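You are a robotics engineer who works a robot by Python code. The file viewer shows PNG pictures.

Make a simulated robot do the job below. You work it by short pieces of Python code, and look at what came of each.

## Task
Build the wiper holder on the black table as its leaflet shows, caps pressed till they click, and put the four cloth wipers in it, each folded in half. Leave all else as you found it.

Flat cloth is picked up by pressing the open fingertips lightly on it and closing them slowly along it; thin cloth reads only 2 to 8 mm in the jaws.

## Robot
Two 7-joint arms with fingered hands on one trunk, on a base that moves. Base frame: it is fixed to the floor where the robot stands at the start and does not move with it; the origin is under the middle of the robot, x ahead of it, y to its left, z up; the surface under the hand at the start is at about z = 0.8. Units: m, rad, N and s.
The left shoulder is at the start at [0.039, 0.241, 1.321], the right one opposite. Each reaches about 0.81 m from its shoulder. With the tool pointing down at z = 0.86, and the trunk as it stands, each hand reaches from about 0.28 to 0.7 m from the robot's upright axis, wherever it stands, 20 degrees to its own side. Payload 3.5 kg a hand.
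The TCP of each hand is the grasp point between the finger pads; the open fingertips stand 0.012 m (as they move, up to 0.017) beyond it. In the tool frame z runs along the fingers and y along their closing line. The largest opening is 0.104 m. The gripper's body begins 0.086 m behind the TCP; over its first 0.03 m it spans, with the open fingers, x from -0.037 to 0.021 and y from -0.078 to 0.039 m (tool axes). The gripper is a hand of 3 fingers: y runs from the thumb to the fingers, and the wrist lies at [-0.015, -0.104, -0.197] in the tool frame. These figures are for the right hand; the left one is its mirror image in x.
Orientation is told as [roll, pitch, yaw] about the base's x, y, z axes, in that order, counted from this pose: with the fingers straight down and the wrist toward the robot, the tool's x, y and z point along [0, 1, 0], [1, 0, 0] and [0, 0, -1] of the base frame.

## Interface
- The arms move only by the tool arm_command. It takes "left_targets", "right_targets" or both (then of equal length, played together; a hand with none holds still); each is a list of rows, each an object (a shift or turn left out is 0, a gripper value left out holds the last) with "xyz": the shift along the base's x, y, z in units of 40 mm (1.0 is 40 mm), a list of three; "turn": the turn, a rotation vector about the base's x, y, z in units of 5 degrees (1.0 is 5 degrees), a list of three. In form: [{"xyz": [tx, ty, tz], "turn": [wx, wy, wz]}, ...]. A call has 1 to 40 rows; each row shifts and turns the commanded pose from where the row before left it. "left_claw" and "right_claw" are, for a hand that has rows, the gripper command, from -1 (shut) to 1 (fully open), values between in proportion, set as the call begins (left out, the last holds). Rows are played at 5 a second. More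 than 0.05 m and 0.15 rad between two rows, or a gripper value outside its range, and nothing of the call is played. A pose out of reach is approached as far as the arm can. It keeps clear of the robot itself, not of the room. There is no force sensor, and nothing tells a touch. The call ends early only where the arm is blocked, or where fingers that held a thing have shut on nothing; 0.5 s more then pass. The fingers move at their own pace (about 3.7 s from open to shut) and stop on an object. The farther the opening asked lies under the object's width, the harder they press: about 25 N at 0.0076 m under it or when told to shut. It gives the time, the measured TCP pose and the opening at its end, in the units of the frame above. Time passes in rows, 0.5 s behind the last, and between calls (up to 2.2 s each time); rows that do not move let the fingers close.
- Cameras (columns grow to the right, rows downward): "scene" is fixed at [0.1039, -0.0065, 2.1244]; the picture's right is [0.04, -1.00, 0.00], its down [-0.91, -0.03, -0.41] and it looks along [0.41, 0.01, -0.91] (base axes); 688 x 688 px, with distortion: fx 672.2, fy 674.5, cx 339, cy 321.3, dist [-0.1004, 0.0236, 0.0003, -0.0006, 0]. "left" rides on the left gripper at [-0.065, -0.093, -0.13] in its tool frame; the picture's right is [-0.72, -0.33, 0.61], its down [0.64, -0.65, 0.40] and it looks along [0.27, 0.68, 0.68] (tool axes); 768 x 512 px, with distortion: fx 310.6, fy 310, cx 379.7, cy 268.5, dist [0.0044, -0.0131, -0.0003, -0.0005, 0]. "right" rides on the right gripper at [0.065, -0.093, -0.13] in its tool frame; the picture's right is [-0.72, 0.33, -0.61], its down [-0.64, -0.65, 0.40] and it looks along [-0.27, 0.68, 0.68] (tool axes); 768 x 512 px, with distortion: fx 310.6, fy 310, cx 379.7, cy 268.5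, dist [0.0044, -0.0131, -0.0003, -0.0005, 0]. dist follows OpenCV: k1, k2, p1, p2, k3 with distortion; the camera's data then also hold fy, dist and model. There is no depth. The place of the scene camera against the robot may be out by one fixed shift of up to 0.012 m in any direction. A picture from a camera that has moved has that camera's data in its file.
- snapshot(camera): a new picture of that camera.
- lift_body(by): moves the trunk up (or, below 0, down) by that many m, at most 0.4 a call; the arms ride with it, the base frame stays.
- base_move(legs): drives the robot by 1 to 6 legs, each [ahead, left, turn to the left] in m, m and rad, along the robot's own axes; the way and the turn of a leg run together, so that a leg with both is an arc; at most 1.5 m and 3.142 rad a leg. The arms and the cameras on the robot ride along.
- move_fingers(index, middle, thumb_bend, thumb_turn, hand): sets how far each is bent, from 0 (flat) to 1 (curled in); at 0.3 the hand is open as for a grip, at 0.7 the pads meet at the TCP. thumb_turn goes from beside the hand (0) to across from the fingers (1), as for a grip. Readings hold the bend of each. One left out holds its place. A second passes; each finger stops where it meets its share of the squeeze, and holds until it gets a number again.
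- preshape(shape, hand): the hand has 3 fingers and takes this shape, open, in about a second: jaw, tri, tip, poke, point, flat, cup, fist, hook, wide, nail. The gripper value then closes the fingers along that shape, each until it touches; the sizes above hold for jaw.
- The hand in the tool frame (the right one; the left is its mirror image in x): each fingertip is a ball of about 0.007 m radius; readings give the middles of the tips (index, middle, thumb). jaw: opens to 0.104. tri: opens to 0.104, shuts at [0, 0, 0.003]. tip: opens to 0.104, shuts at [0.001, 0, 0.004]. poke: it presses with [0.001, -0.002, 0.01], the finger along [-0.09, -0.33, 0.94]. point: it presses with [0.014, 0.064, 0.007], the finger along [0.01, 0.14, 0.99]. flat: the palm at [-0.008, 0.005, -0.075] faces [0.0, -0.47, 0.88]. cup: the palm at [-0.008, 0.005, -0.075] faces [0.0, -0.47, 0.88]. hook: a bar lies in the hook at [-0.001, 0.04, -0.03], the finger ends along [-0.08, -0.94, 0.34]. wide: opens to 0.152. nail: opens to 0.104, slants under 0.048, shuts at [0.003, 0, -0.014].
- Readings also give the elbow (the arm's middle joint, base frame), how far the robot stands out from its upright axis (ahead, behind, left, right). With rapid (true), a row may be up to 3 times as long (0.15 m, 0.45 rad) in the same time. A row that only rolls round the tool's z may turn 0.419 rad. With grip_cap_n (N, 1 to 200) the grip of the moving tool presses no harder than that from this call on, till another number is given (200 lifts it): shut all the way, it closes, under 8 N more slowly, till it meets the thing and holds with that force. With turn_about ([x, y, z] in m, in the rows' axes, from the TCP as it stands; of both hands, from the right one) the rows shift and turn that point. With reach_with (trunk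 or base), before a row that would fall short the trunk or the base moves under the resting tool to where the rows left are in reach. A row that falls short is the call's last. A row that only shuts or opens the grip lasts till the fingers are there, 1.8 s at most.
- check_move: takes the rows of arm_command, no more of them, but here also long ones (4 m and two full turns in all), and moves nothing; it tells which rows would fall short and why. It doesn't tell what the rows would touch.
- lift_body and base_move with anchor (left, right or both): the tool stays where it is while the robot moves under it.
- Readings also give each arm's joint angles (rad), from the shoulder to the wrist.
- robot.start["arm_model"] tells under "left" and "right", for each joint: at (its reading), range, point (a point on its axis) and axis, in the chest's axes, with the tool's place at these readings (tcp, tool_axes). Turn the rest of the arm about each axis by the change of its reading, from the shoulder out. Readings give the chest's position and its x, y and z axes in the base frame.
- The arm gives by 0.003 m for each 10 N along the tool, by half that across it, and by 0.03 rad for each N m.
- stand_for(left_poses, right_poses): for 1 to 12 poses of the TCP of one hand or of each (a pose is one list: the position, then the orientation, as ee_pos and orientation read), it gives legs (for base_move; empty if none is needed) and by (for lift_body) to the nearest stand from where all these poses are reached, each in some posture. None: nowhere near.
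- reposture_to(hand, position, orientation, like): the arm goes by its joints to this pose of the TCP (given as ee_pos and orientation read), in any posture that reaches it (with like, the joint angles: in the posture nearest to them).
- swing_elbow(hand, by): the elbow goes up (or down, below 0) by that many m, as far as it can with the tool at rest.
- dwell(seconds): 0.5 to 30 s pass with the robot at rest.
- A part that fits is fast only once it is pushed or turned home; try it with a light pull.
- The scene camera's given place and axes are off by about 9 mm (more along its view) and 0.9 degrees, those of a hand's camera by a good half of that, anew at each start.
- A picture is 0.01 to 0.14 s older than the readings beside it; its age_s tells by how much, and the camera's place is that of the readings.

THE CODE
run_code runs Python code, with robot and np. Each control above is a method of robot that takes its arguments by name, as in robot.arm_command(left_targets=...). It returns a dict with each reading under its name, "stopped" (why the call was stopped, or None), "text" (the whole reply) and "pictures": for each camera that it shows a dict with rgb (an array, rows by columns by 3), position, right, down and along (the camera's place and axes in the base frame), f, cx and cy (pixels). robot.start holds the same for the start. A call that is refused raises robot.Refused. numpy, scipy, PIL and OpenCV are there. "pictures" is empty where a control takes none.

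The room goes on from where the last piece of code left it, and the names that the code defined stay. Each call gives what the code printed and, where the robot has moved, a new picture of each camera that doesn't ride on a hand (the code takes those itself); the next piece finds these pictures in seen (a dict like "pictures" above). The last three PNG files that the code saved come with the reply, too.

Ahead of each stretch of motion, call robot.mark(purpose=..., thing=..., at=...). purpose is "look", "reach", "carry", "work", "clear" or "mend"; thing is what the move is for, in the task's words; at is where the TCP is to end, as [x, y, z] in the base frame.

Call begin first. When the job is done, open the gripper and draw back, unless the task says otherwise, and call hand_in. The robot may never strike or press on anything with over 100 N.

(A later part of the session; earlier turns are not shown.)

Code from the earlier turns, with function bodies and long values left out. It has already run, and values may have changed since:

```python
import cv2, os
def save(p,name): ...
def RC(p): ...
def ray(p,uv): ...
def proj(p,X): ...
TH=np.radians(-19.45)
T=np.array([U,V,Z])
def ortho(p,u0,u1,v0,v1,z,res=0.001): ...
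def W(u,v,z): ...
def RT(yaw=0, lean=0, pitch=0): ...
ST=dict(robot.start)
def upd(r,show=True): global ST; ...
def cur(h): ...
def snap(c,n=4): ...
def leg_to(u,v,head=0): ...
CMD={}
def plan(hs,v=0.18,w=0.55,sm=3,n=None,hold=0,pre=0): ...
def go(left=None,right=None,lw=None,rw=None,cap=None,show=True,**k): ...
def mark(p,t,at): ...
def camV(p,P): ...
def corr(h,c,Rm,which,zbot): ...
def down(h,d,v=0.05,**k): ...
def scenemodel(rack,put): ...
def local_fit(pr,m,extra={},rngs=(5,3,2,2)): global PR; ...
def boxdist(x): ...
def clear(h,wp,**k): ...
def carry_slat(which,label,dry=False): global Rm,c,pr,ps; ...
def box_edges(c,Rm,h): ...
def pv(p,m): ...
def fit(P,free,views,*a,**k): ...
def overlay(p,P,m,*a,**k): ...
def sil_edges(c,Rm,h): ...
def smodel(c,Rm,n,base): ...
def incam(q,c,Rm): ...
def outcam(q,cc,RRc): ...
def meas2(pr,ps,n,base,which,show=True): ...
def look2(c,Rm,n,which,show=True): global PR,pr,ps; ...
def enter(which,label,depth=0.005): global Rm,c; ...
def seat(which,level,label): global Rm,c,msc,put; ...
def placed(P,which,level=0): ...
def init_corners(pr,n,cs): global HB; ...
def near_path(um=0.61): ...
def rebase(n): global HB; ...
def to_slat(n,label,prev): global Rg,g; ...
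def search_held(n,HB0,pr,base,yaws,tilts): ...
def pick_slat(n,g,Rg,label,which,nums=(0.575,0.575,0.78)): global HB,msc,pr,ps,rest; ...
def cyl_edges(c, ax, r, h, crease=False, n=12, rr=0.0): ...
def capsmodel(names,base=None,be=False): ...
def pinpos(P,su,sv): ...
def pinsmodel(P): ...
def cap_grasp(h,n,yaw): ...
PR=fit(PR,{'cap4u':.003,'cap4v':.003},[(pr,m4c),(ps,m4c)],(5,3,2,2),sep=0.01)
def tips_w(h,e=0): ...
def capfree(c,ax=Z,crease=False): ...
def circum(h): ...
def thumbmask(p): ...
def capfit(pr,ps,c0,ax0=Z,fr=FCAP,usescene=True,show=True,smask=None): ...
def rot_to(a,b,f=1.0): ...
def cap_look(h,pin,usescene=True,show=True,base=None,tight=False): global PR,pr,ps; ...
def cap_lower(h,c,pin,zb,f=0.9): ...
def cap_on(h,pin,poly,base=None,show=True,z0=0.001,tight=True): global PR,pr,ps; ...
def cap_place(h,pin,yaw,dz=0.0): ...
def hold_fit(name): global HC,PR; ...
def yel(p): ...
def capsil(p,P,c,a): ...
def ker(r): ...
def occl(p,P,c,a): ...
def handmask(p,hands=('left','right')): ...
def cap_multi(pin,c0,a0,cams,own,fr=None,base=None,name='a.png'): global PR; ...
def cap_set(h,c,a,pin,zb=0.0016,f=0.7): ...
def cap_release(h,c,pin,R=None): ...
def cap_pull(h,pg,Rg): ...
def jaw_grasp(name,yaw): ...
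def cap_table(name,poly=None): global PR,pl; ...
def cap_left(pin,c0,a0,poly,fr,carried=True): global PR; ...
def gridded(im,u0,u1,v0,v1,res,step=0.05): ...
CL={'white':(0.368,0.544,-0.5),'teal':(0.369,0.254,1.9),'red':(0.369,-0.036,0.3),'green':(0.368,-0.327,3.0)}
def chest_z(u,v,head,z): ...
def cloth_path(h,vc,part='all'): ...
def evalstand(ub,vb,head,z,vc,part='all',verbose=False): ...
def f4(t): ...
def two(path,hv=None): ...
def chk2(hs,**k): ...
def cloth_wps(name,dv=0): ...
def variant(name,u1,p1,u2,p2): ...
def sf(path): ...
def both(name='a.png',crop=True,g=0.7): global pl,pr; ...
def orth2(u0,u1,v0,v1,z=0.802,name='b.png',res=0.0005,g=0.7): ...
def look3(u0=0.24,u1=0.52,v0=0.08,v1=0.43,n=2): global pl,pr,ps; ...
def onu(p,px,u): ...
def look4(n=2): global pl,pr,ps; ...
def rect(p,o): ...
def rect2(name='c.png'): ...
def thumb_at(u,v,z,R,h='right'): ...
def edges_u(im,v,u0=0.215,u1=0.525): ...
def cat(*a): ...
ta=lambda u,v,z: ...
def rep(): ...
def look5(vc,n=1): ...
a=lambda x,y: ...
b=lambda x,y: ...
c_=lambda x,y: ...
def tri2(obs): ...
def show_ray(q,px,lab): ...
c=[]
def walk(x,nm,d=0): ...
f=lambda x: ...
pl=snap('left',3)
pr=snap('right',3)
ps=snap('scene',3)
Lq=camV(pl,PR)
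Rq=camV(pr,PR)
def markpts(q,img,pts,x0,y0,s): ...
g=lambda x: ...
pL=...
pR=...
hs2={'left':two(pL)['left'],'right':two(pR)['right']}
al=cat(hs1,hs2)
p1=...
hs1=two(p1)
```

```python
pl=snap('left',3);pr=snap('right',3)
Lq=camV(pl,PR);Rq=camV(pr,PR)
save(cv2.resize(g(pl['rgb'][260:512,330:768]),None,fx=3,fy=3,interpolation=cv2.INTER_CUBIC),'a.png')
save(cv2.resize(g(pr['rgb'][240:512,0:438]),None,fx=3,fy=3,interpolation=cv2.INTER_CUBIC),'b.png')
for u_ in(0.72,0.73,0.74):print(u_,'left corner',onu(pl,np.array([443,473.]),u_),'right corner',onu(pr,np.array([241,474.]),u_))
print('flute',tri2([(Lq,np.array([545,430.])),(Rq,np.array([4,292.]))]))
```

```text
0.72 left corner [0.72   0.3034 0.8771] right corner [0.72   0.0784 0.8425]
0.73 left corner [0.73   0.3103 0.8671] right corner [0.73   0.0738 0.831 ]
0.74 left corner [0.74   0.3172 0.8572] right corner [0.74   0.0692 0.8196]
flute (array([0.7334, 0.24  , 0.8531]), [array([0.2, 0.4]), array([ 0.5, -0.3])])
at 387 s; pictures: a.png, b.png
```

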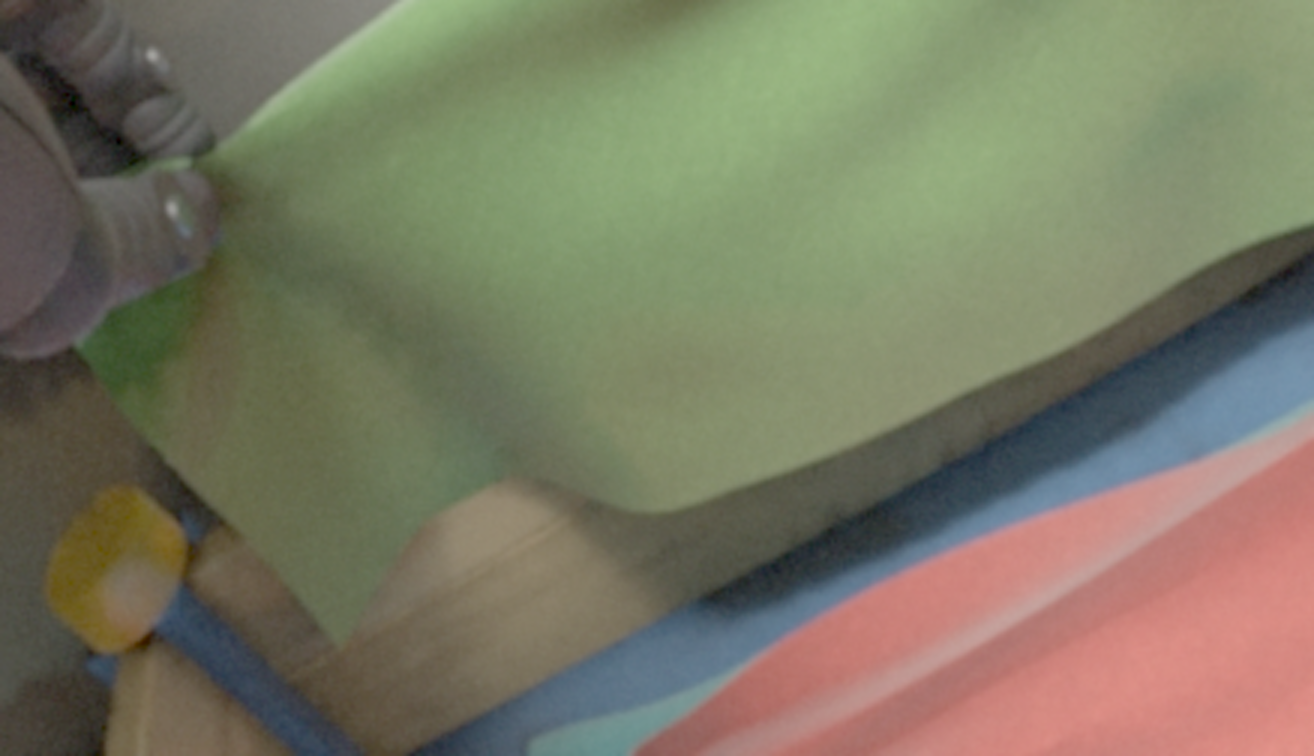

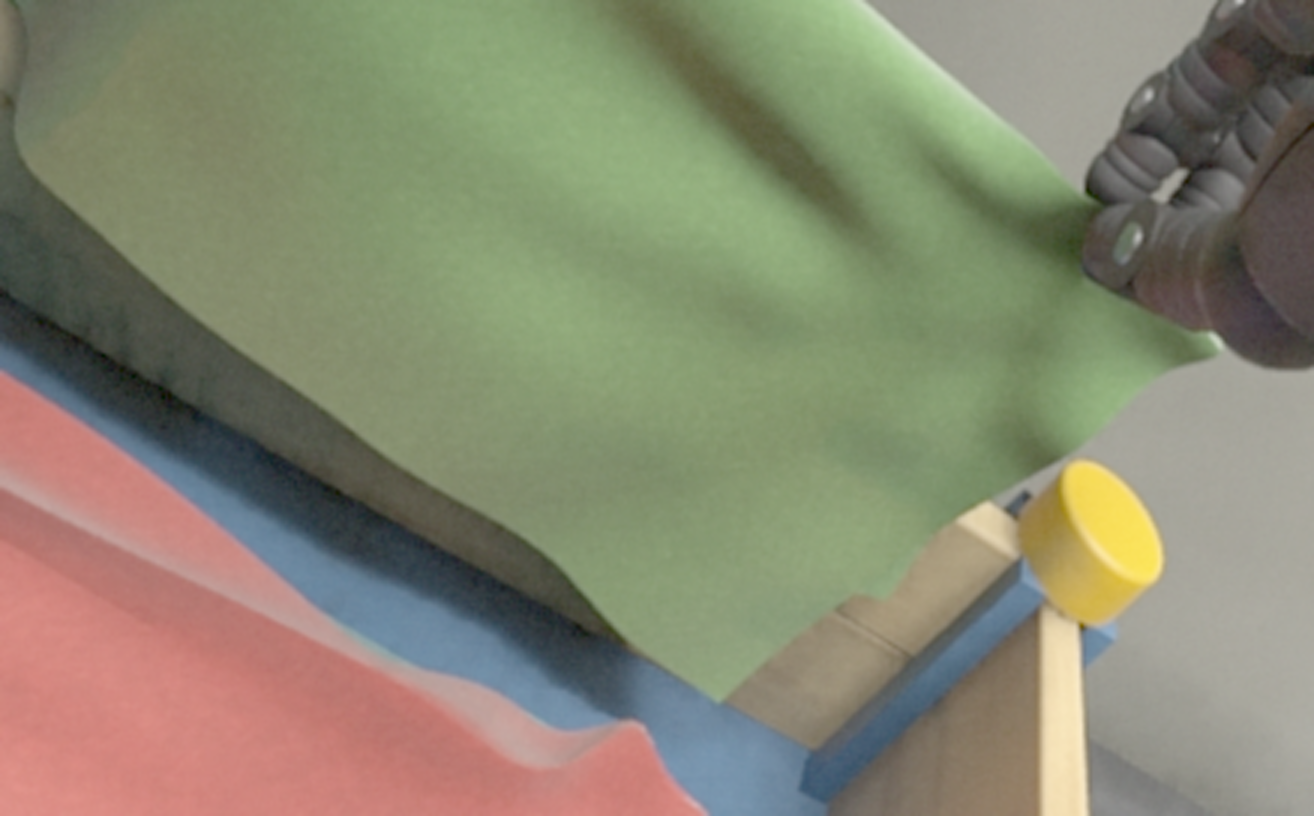

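```python
print('far half right corner',onu(pr,np.array([294,439.]),0.747))
pL=[(0.723,0.185,0.928,29,0,0.055),(0.703,0.186,0.907,22,0,0.07),(0.672,0.187,0.88,13,0,0.07),(0.648,0.187,0.863,7,0,0.07),(0.634,0.187,0.853,4,0,0.05)]
pR=[(0.718,0.185,0.924,29,0,0.055),(0.699,0.186,0.902,22,0,0.07),(0.672,0.187,0.876,13,0,0.07),(0.652,0.187,0.861,7,0,0.07),(0.640,0.187,0.852,4,0,0.05)]
hs2={'left':two(pL)['left'],'right':two(pR)['right']}
clear('left',hs2['left']);chk2(hs2)
mark('work','green cloth wiper',hs2['right'][-1][0])
r=go(**hs2)
look4(1)
```

```text
far half right corner [0.747  0.0565 0.8594]
left shelf clearance 0.06 at 0 wall 0.054 ik 0.0001 wrist end [0.516  0.2909 1.0425] q [ 0.9   0.19 -1.38  1.16  0.2  -1.01  1.28]
16 rows; ['every row is in reach']
left t 390.2 n 16 uvz [0.6344 0.2759 0.853 ] err mm [ 0.4  0.1 -0. ] rot err deg [0.23 0.1  0.04] w 0.0112 el [0.35 0.5  1.13] q [ 0.91  0.19 -1.39  1.16  0.21 -1.01  1.28]
right t 390.2 n 16 uvz [0.6405 0.0984 0.8517] err mm [ 0.5  0.2 -0.3] rot err deg [ 0.17 -0.01  0.04] w 0.0086 el [ 0.34 -0.11  1.14] q [ 0.94  0.42 -1.44  1.29  0.28 -0.91  1.27]
left 0.0112 [[-0.0057, 0.0085, 0.003], [0.0109, 0.0127, 0.0027], [0.0003, -0.0049, 0.0008]]
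right 0.0086 [[0.0056, 0.0083, 0.0037], [-0.0105, 0.0077, 0.0025], [-0.0003, -0.0044, 0.0001]]
at 390 s; pictures: scene, b.png, a.png
```

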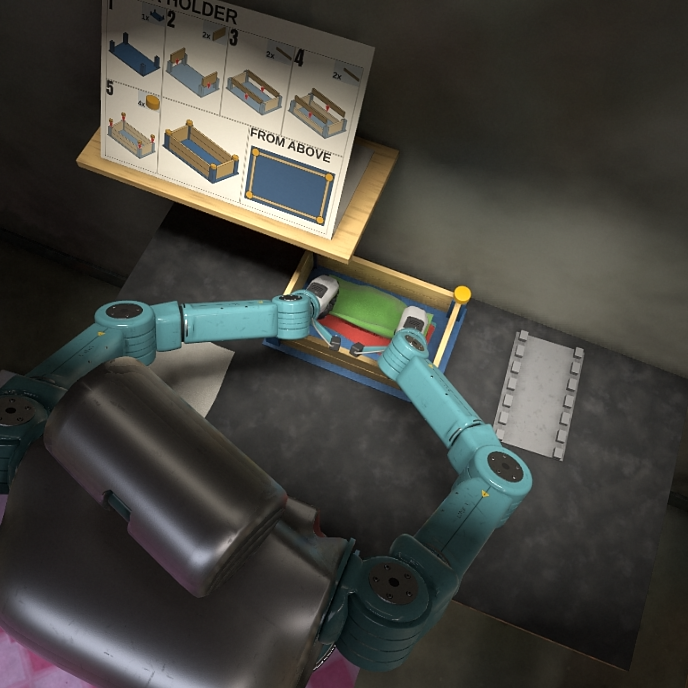

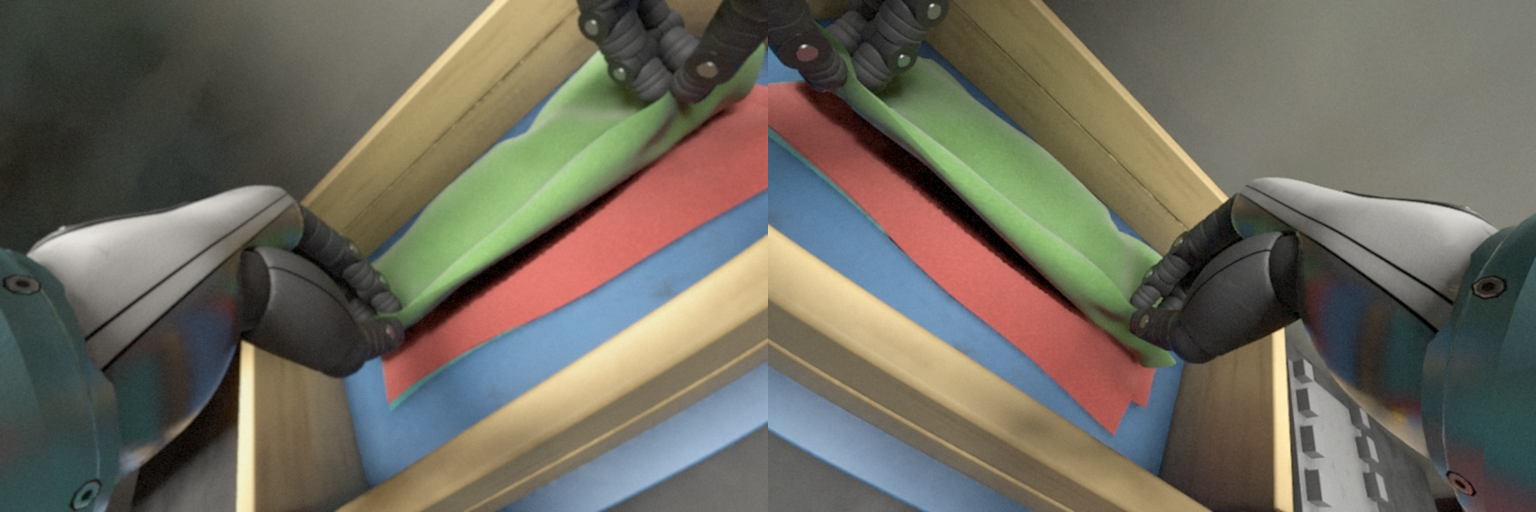

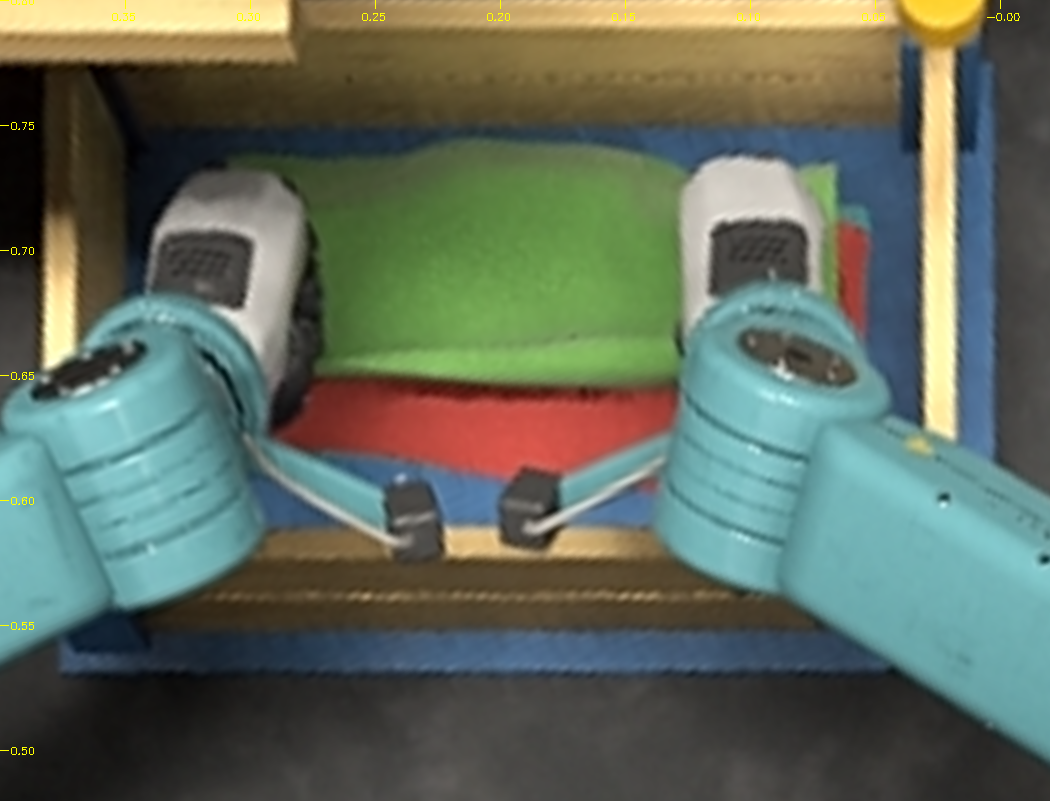

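```python
hs={'left':two([(0.636,0.187,0.885,5,0,0.06),(0.65,0.187,0.94,12,0,0.1)])['left'],'right':two([(0.641,0.187,0.885,5,0,0.06),(0.65,0.187,0.94,12,0,0.1)])['right']}
mark('clear','green cloth wiper',hs['right'][-1][0])
r=go(**hs,lw=0.028,rw=0.028,pre=3,cap=25)
look4(1);orth2(0.55,0.76,0.02,0.36,0.82,'c.png')
```

```text
left t 393.8 n 11 uvz [0.6503 0.2755 0.9403] err mm [ 0.3 -0.3  0.3] rot err deg [-0.11  0.2  -0.05] w 0.0294 el [0.36 0.53 1.15] q [ 0.98  0.28 -1.36  1.43  0.15 -1.18  1.31]
right t 393.8 n 11 uvz [0.6506 0.0981 0.9397] err mm [ 0.6 -0.1 -0.3] rot err deg [-0.11  0.03  0.  ] w 0.0254 el [ 0.35 -0.14  1.17] q [ 1.01  0.53 -1.41  1.58  0.21 -1.07  1.33]
left 0.0294 [[-0.0059, 0.021, 0.0044], [0.0118, 0.021, 0.0038], [0.0002, -0.0214, 0.0018]]
right 0.0254 [[0.0066, 0.0207, 0.0038], [-0.0105, 0.0205, 0.0031], [0.0008, -0.0225, 0.0031]]
at 394 s; pictures: scene, b.png, a.png, c.png
```

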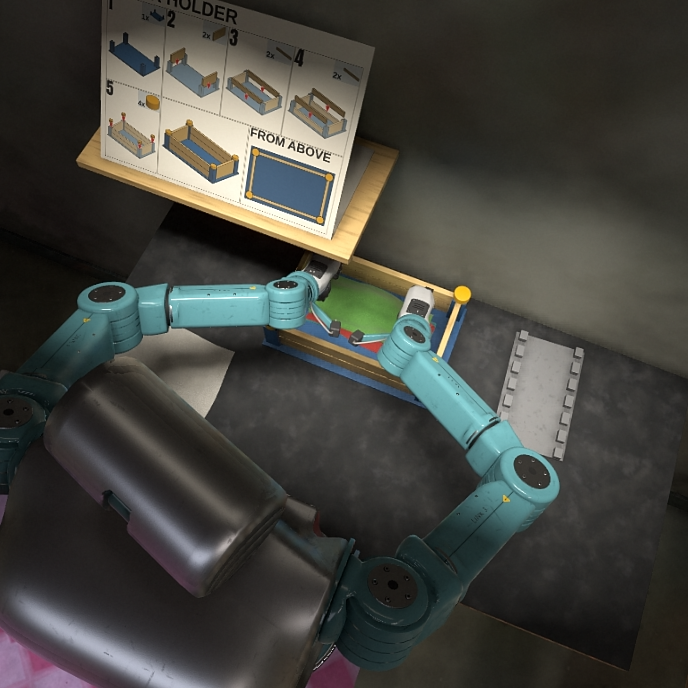

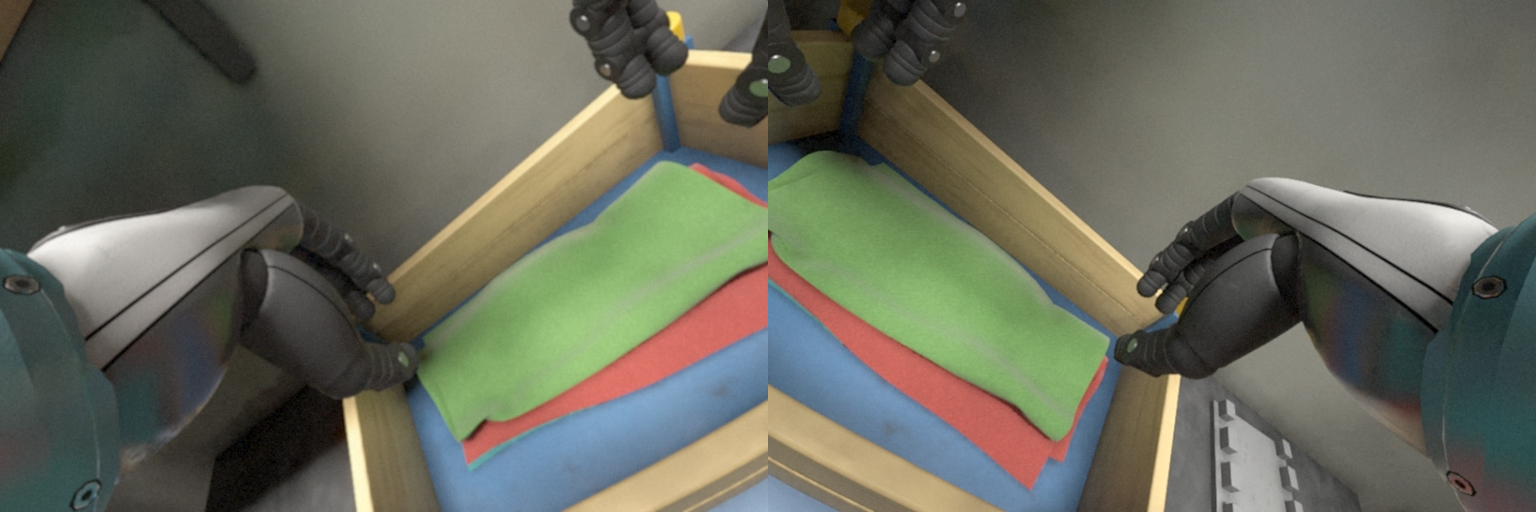

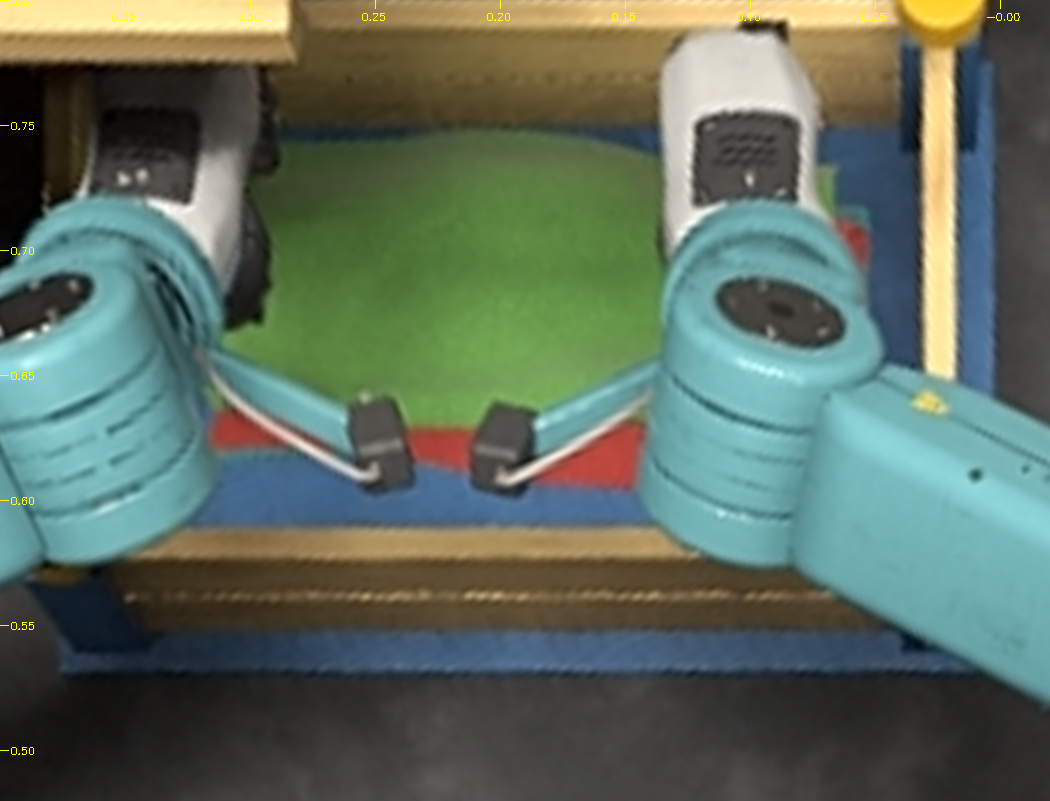

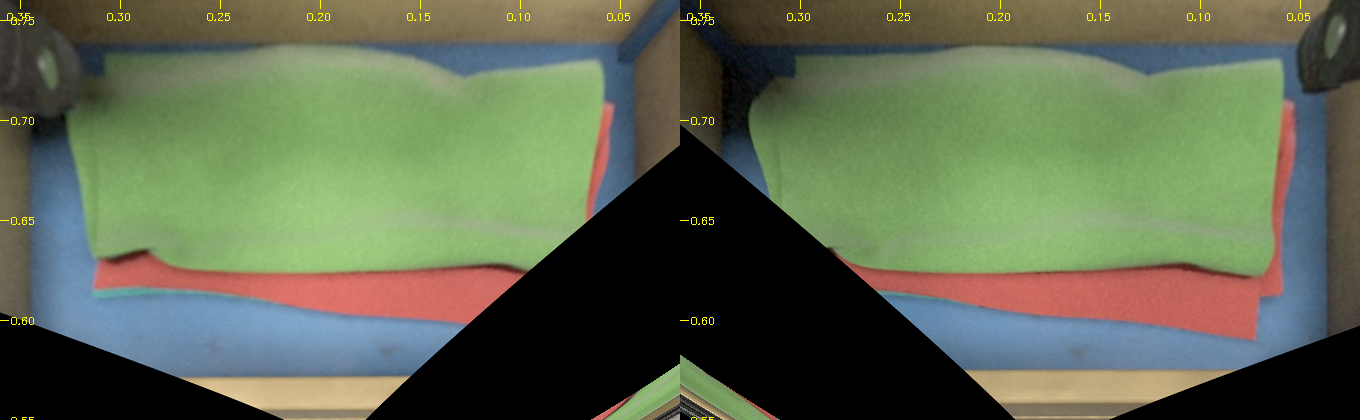

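```python
p=robot.start['pictures']['scene']
save(cv2.resize(g(p['rgb'][280:688,0:300]),None,fx=2.5,fy=2.5,interpolation=cv2.INTER_CUBIC),'a.png')
Sq=camV(ps,PR)
for px in((118,458),(52,628),(25,628),(0,372),(60,390),(0,555)):
    d=ray(Sq,np.array(px,float));print(px,[np.round(T@(Sq['position']+d*(z-Sq['position'][2])/d[2]),2).tolist() for z in(0,0.3,0.6)])
res=[];seen_=set()
for nm,p in c:
    if id(p['rgb']) in seen_ or p['rgb'].shape[0]!=512:continue
    seen_.add(id(p['rgb']))
    for X in(W(0.2,0.92,1.1),W(0.3,0.95,0.9)):
        d=(X-p['position'])@RC(p).T
        if d[2]>0.05:
            x,y=d[0]/d[2]*310+380,d[1]/d[2]*310+268
            if 0<x<768 and 0<y<512:res.append((nm,p,int(x),int(y)));break
print([(n,x,y) for n,p,x,y in res][:20])
uc,vc,rot=CL['white'];HV=0.088
print(sf([(uc-0.02,vc,0.81,0,rot),(uc+0.0,vc,0.87,0,rot),(0.42,vc-0.03,0.94,2,0)]))
```

```text
(118, 458) [[0.26, 0.84, 0.0], [0.24, 0.73, 0.3], [0.22, 0.61, 0.6]]
(52, 628) [[-0.26, 0.78, 0.0], [-0.21, 0.67, 0.3], [-0.16, 0.57, 0.6]]
(25, 628) [[-0.29, 0.85, 0.0], [-0.24, 0.73, 0.3], [-0.18, 0.62, 0.6]]
(0, 372) [[0.36, 1.37, 0.0], [0.32, 1.18, 0.3], [0.28, 0.99, 0.6]]
(60, 390) [[0.39, 1.14, 0.0], [0.34, 0.98, 0.3], [0.3, 0.82, 0.6]]
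(0, 555) [[-0.15, 1.03, 0.0], [-0.11, 0.89, 0.3], [-0.08, 0.75, 0.6]]
[('P0/left', 243, 431), ('OBS/whFR/2/0', 78, 424), ('s/pictures/left', 243, 431), ('VIEWS/9/0', 340, 84), ('R9', 340, 84)]
{'legs': [[0.0, 0.15, 0.0]], 'by': 0.0}
at 394 s; pictures: scene, a.png
```

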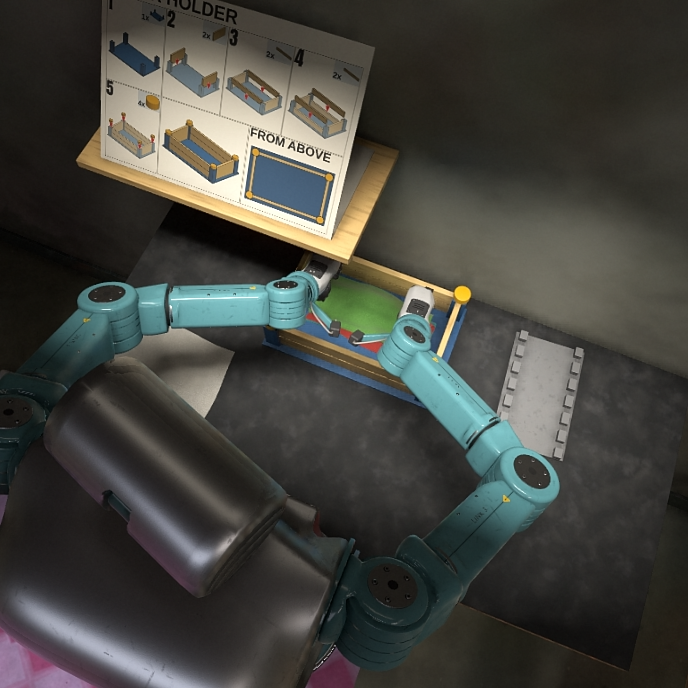

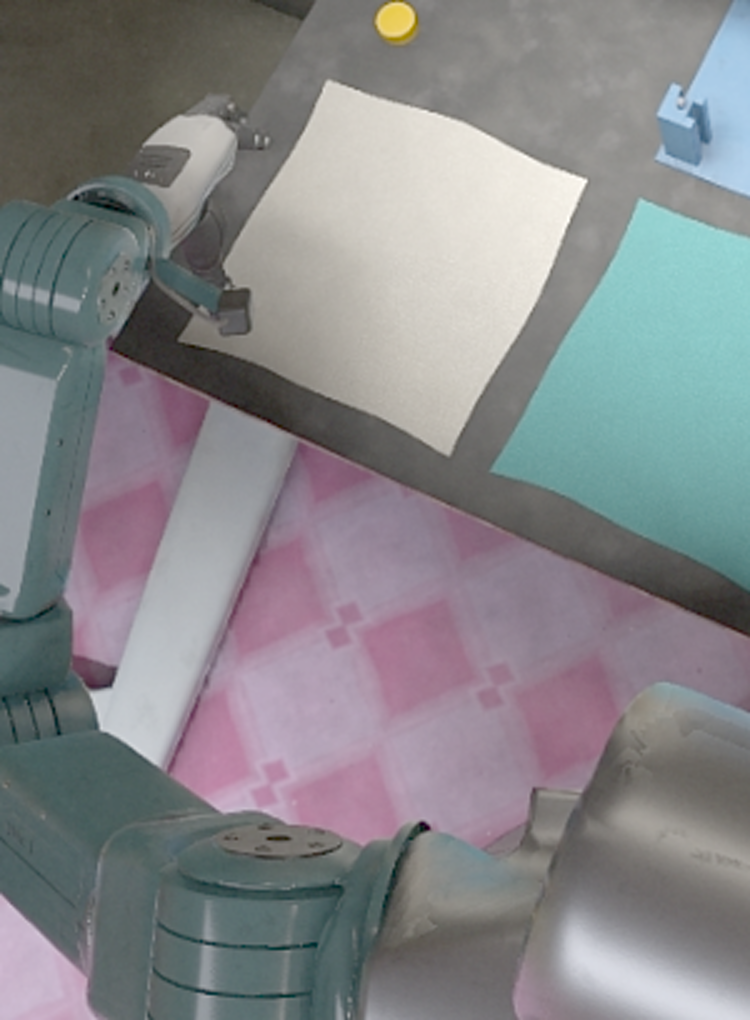

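```python
ims=[]
for n,p,x,y in (res[0],res[1],res[3]):
    im=g(p['rgb']).copy()
    for X in(W(0.17,0.93,1.2),W(0.17,0.93,0.9),W(0.17,0.8,1.2)):
        d=(X-p['position'])@RC(p).T
        if d[2]>0.03:
            q_=proj(p,X);cv2.circle(im,(int(q_[0]),int(q_[1])),8,(255,0,0),2)
    print(n,np.round(T@p['position'],2),np.round(T@p['along'],2));ims.append(im)
ims.append(ims[0]*0)
save(np.vstack([np.hstack(ims[i:i+2]) for i in range(0,4,2)]),'a.png')
```

```text
P0/left [0.23 0.45 1.2 ] [ 0.55  0.48 -0.68]
OBS/whFR/2/0 [0.23 0.45 1.  ] [ 0.55  0.48 -0.68]
VIEWS/9/0 [ 0.61 -0.13  1.05] [ 0.18  0.89 -0.41]
at 394 s; pictures: a.png
```

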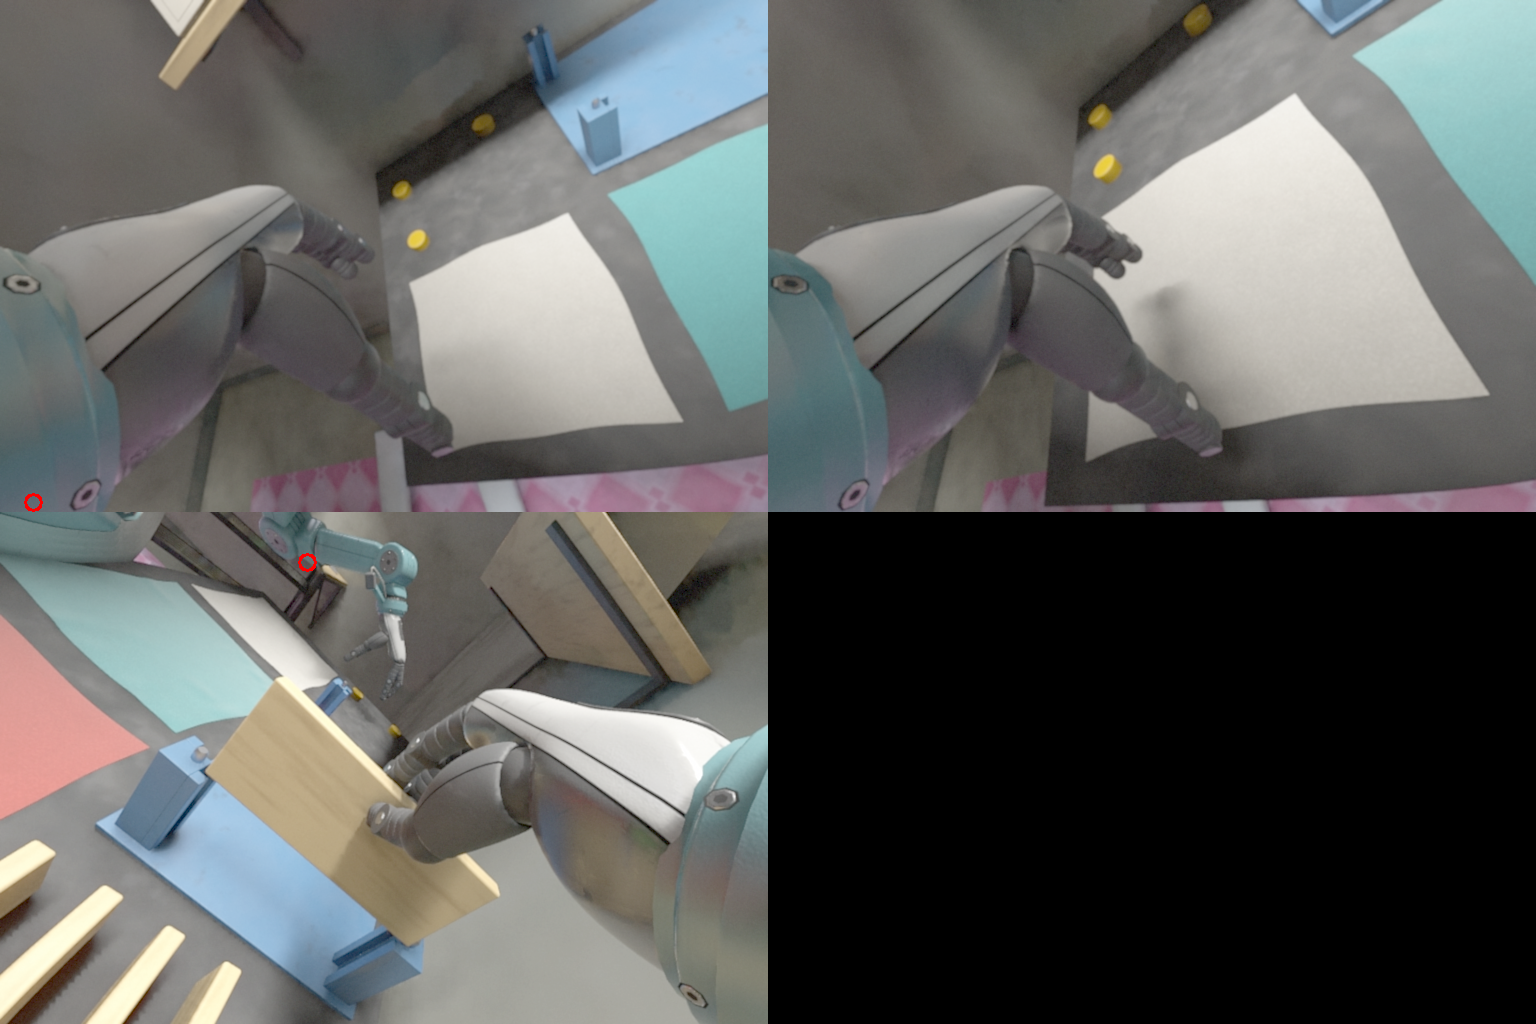

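```python
bu,bv=(T@np.r_[ST['robot x, y, heading'][:2],0])[:2]
dv=0.356-bv;du=0.072-bu
hs=two([(0.59,0.195,0.958,9,0),(0.48,0.27,0.955,4,0),(uc-0.016-du,vc-dv,0.865,0,rot)])
clear('left',hs['left'])
st,tr,a_=plan(cat(hs,two([(uc-0.02-du,vc-dv,0.809,0,rot)])),v=0.22);t=robot.check_move(**a_)['text'];print(t[:300])
if 'every row is in reach' in t:
    mark('reach','white cloth wiper',W(uc-0.016,vc-HV,0.865))
    r=go(**hs,lw=0.047,rw=0.047,v=0.22)
    ps=snap('scene',3)
    save(gridded(ortho(camV(ps,PR),0.48,0.80,-0.02,0.40,0.816,0.0004),0.48,0.80,-0.02,0.40,0.0004),'c.png')
    r=upd(robot.base_move(legs=[leg_to(0.072,0.356,0)]),False);CMD.clear()
    print(r['stopped'],ST['time'],T@np.r_[ST['robot x, y, heading'][:2],0],np.degrees(ST['robot x, y, heading'][2]-TH))
    for h in('left','right'):print(h,T@cur(h)[0])
    look3(0.22,0.52,vc-0.175,vc+0.175,2)
    save(f(np.hstack([pl['rgb'],pr['rgb']])),'a.png')
```

```text
left shelf clearance 0.042 at 0 wall 0.124 ik 0.0 wrist end [0.2535 0.5208 1.0622] q [ 0.48  1.24 -1.52  2.28 -0.2  -1.05  1.66]
every row is in reach
left fingertips at the last pose, as now bent (base frame): [[0.521, 0.347, 0.805], [0.526, 0.363, 0.805], [0.482, 0.366, 0.807]]
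right fingertips at the last pose, as now bent (base frame): [[0.468, 0.192, 0.805], [0.463, 0.176, 0.805], [0.426, 0.2, 0.806]]
left t 396.6 n 12 uvz [0.3589 0.5067 0.8654] err mm [ 0.8 -0.   0.4] rot err deg [-0.11 -0.12 -0.06] w 0.0459 el [0.17 0.75 1.21] q [ 0.48  1.24 -1.52  2.27 -0.2  -1.04  1.66]
right t 396.6 n 12 uvz [0.3609 0.3314 0.8646] err mm [ 1.   0.6 -0.4] rot err deg [ 0.12 -0.11  0.17] w 0.0446 el [0.27 0.04 1.07] q [ 0.6  -0.06 -1.64  1.64 -0.1  -1.69  1.61]
None 398.3 [0.0742 0.353  0.    ] -0.14515659347415713
left [0.3514 0.6304 0.8654]
right [0.3533 0.4549 0.865 ]
at 398 s; pictures: scene, c.png, b.png, a.png
```

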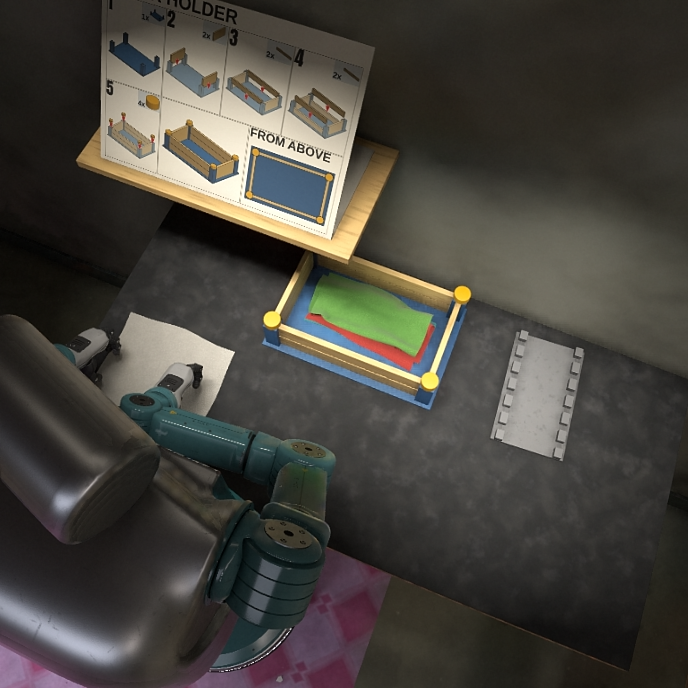

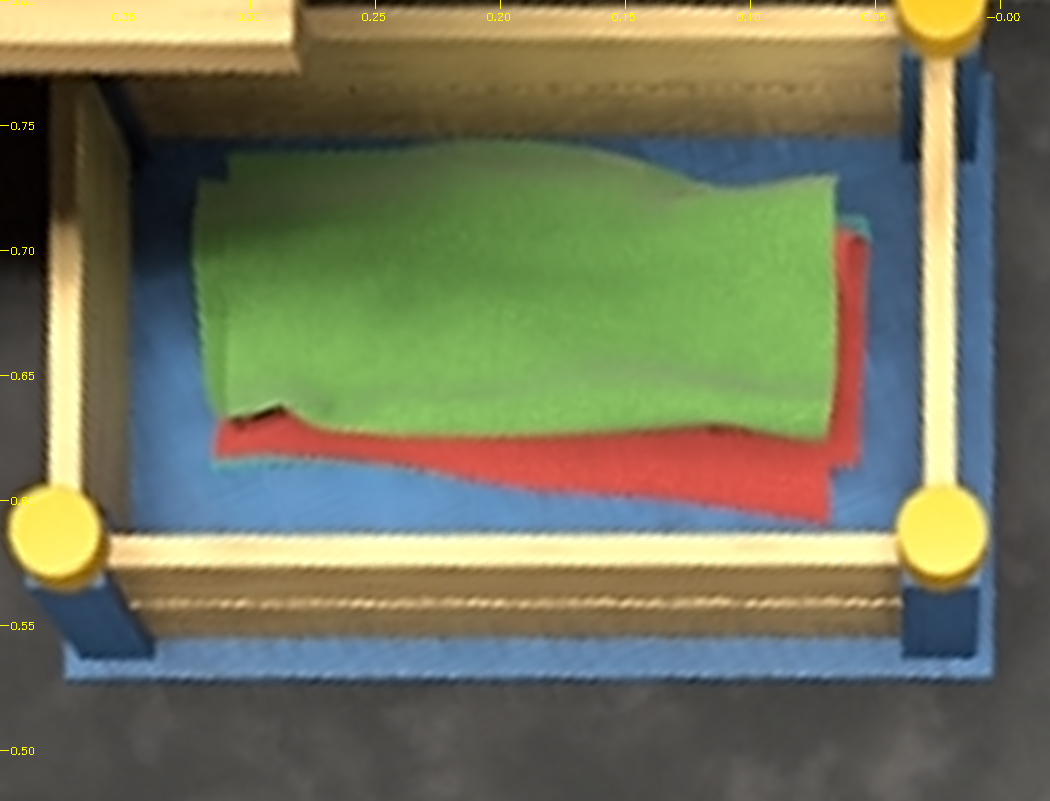

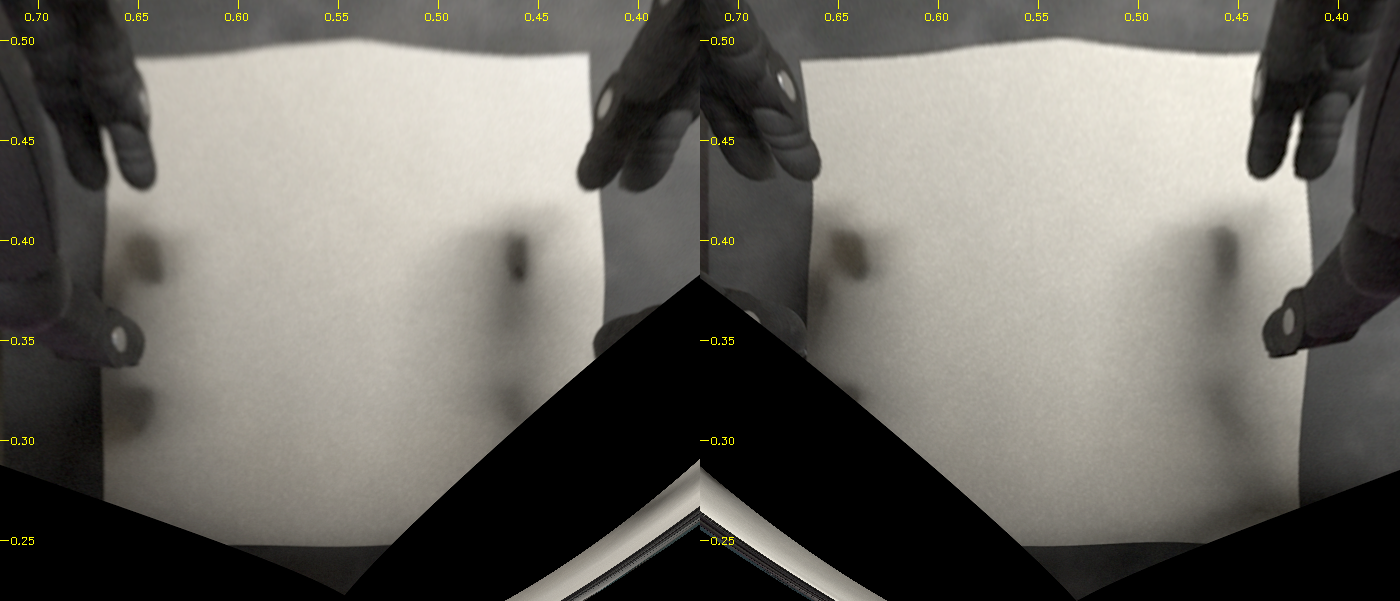

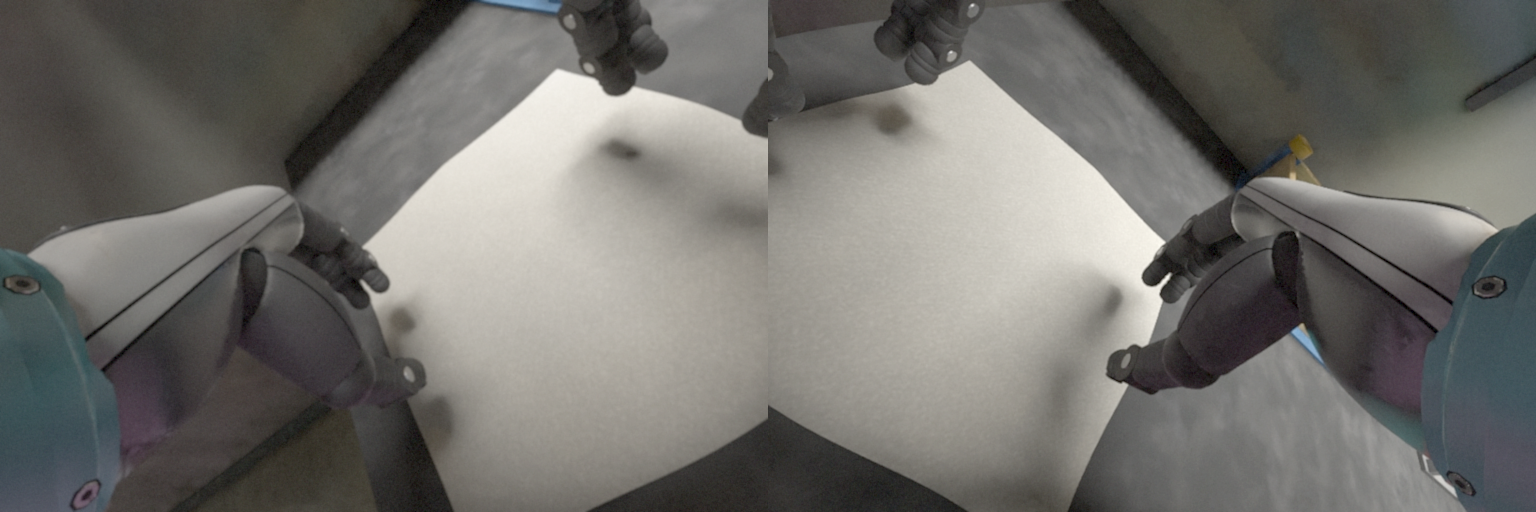

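```python
RG=RT(0,0,-0.3)
gl,gr=(0.352,0.629),(0.352,0.453)
hs={'left':[(W(*gl,0.822),RG,0.12),(W(*gl,0.8090),RG,0.03)],'right':[(W(*gr,0.823),RG,0.12),(W(*gr,0.8094),RG,0.03)]}
st,tr,a_=plan(hs,sm=2);t=robot.check_move(**a_)['text'];print(t[:60])
if 'every row is in reach' in t:
    mark('reach','white cloth wiper',hs['right'][-1][0])
    r=go(**hs,sm=2)
    look3(0.22,0.52,vc-0.175,vc+0.175,1);rep()
```

```text
every row is in reach
left fingertips at the last pose, as n
left t 400.0 n 6 uvz [0.3525 0.6296 0.8115] err mm [0.5 0.6 2.5] rot err deg [ 0.   -0.41  0.26] w 0.0459 el [0.17 0.85 1.18] q [ 0.42  1.12 -1.52  2.07 -0.29 -0.96  1.72]
right t 400.0 n 6 uvz [0.3527 0.4543 0.8122] err mm [0.7 1.3 2.8] rot err deg [ 0.   -0.13  0.03] w 0.0465 el [0.24 0.16 1.05] q [ 0.5  -0.07 -1.62  1.45 -0.19 -1.53  1.62]
left pitch 0.11 lean 0.00 w 0.0459 [[-0.0055, 0.0286, 0.0034], [0.0099, 0.0302, 0.0028], [-0.0002, -0.0306, 0.0026]] tipz [0.8082 0.8088 0.8088] tipu [0.3811 0.3826 0.3219]
right pitch -0.17 lean -0.00 w 0.0465 [[0.0063, 0.0299, 0.0035], [-0.0107, 0.0304, 0.0039], [-0.0003, -0.0328, 0.0026]] tipz [0.8086 0.8082 0.8097] tipu [0.3826 0.3831 0.3199]
at 400 s; pictures: scene, b.png, a.png
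```

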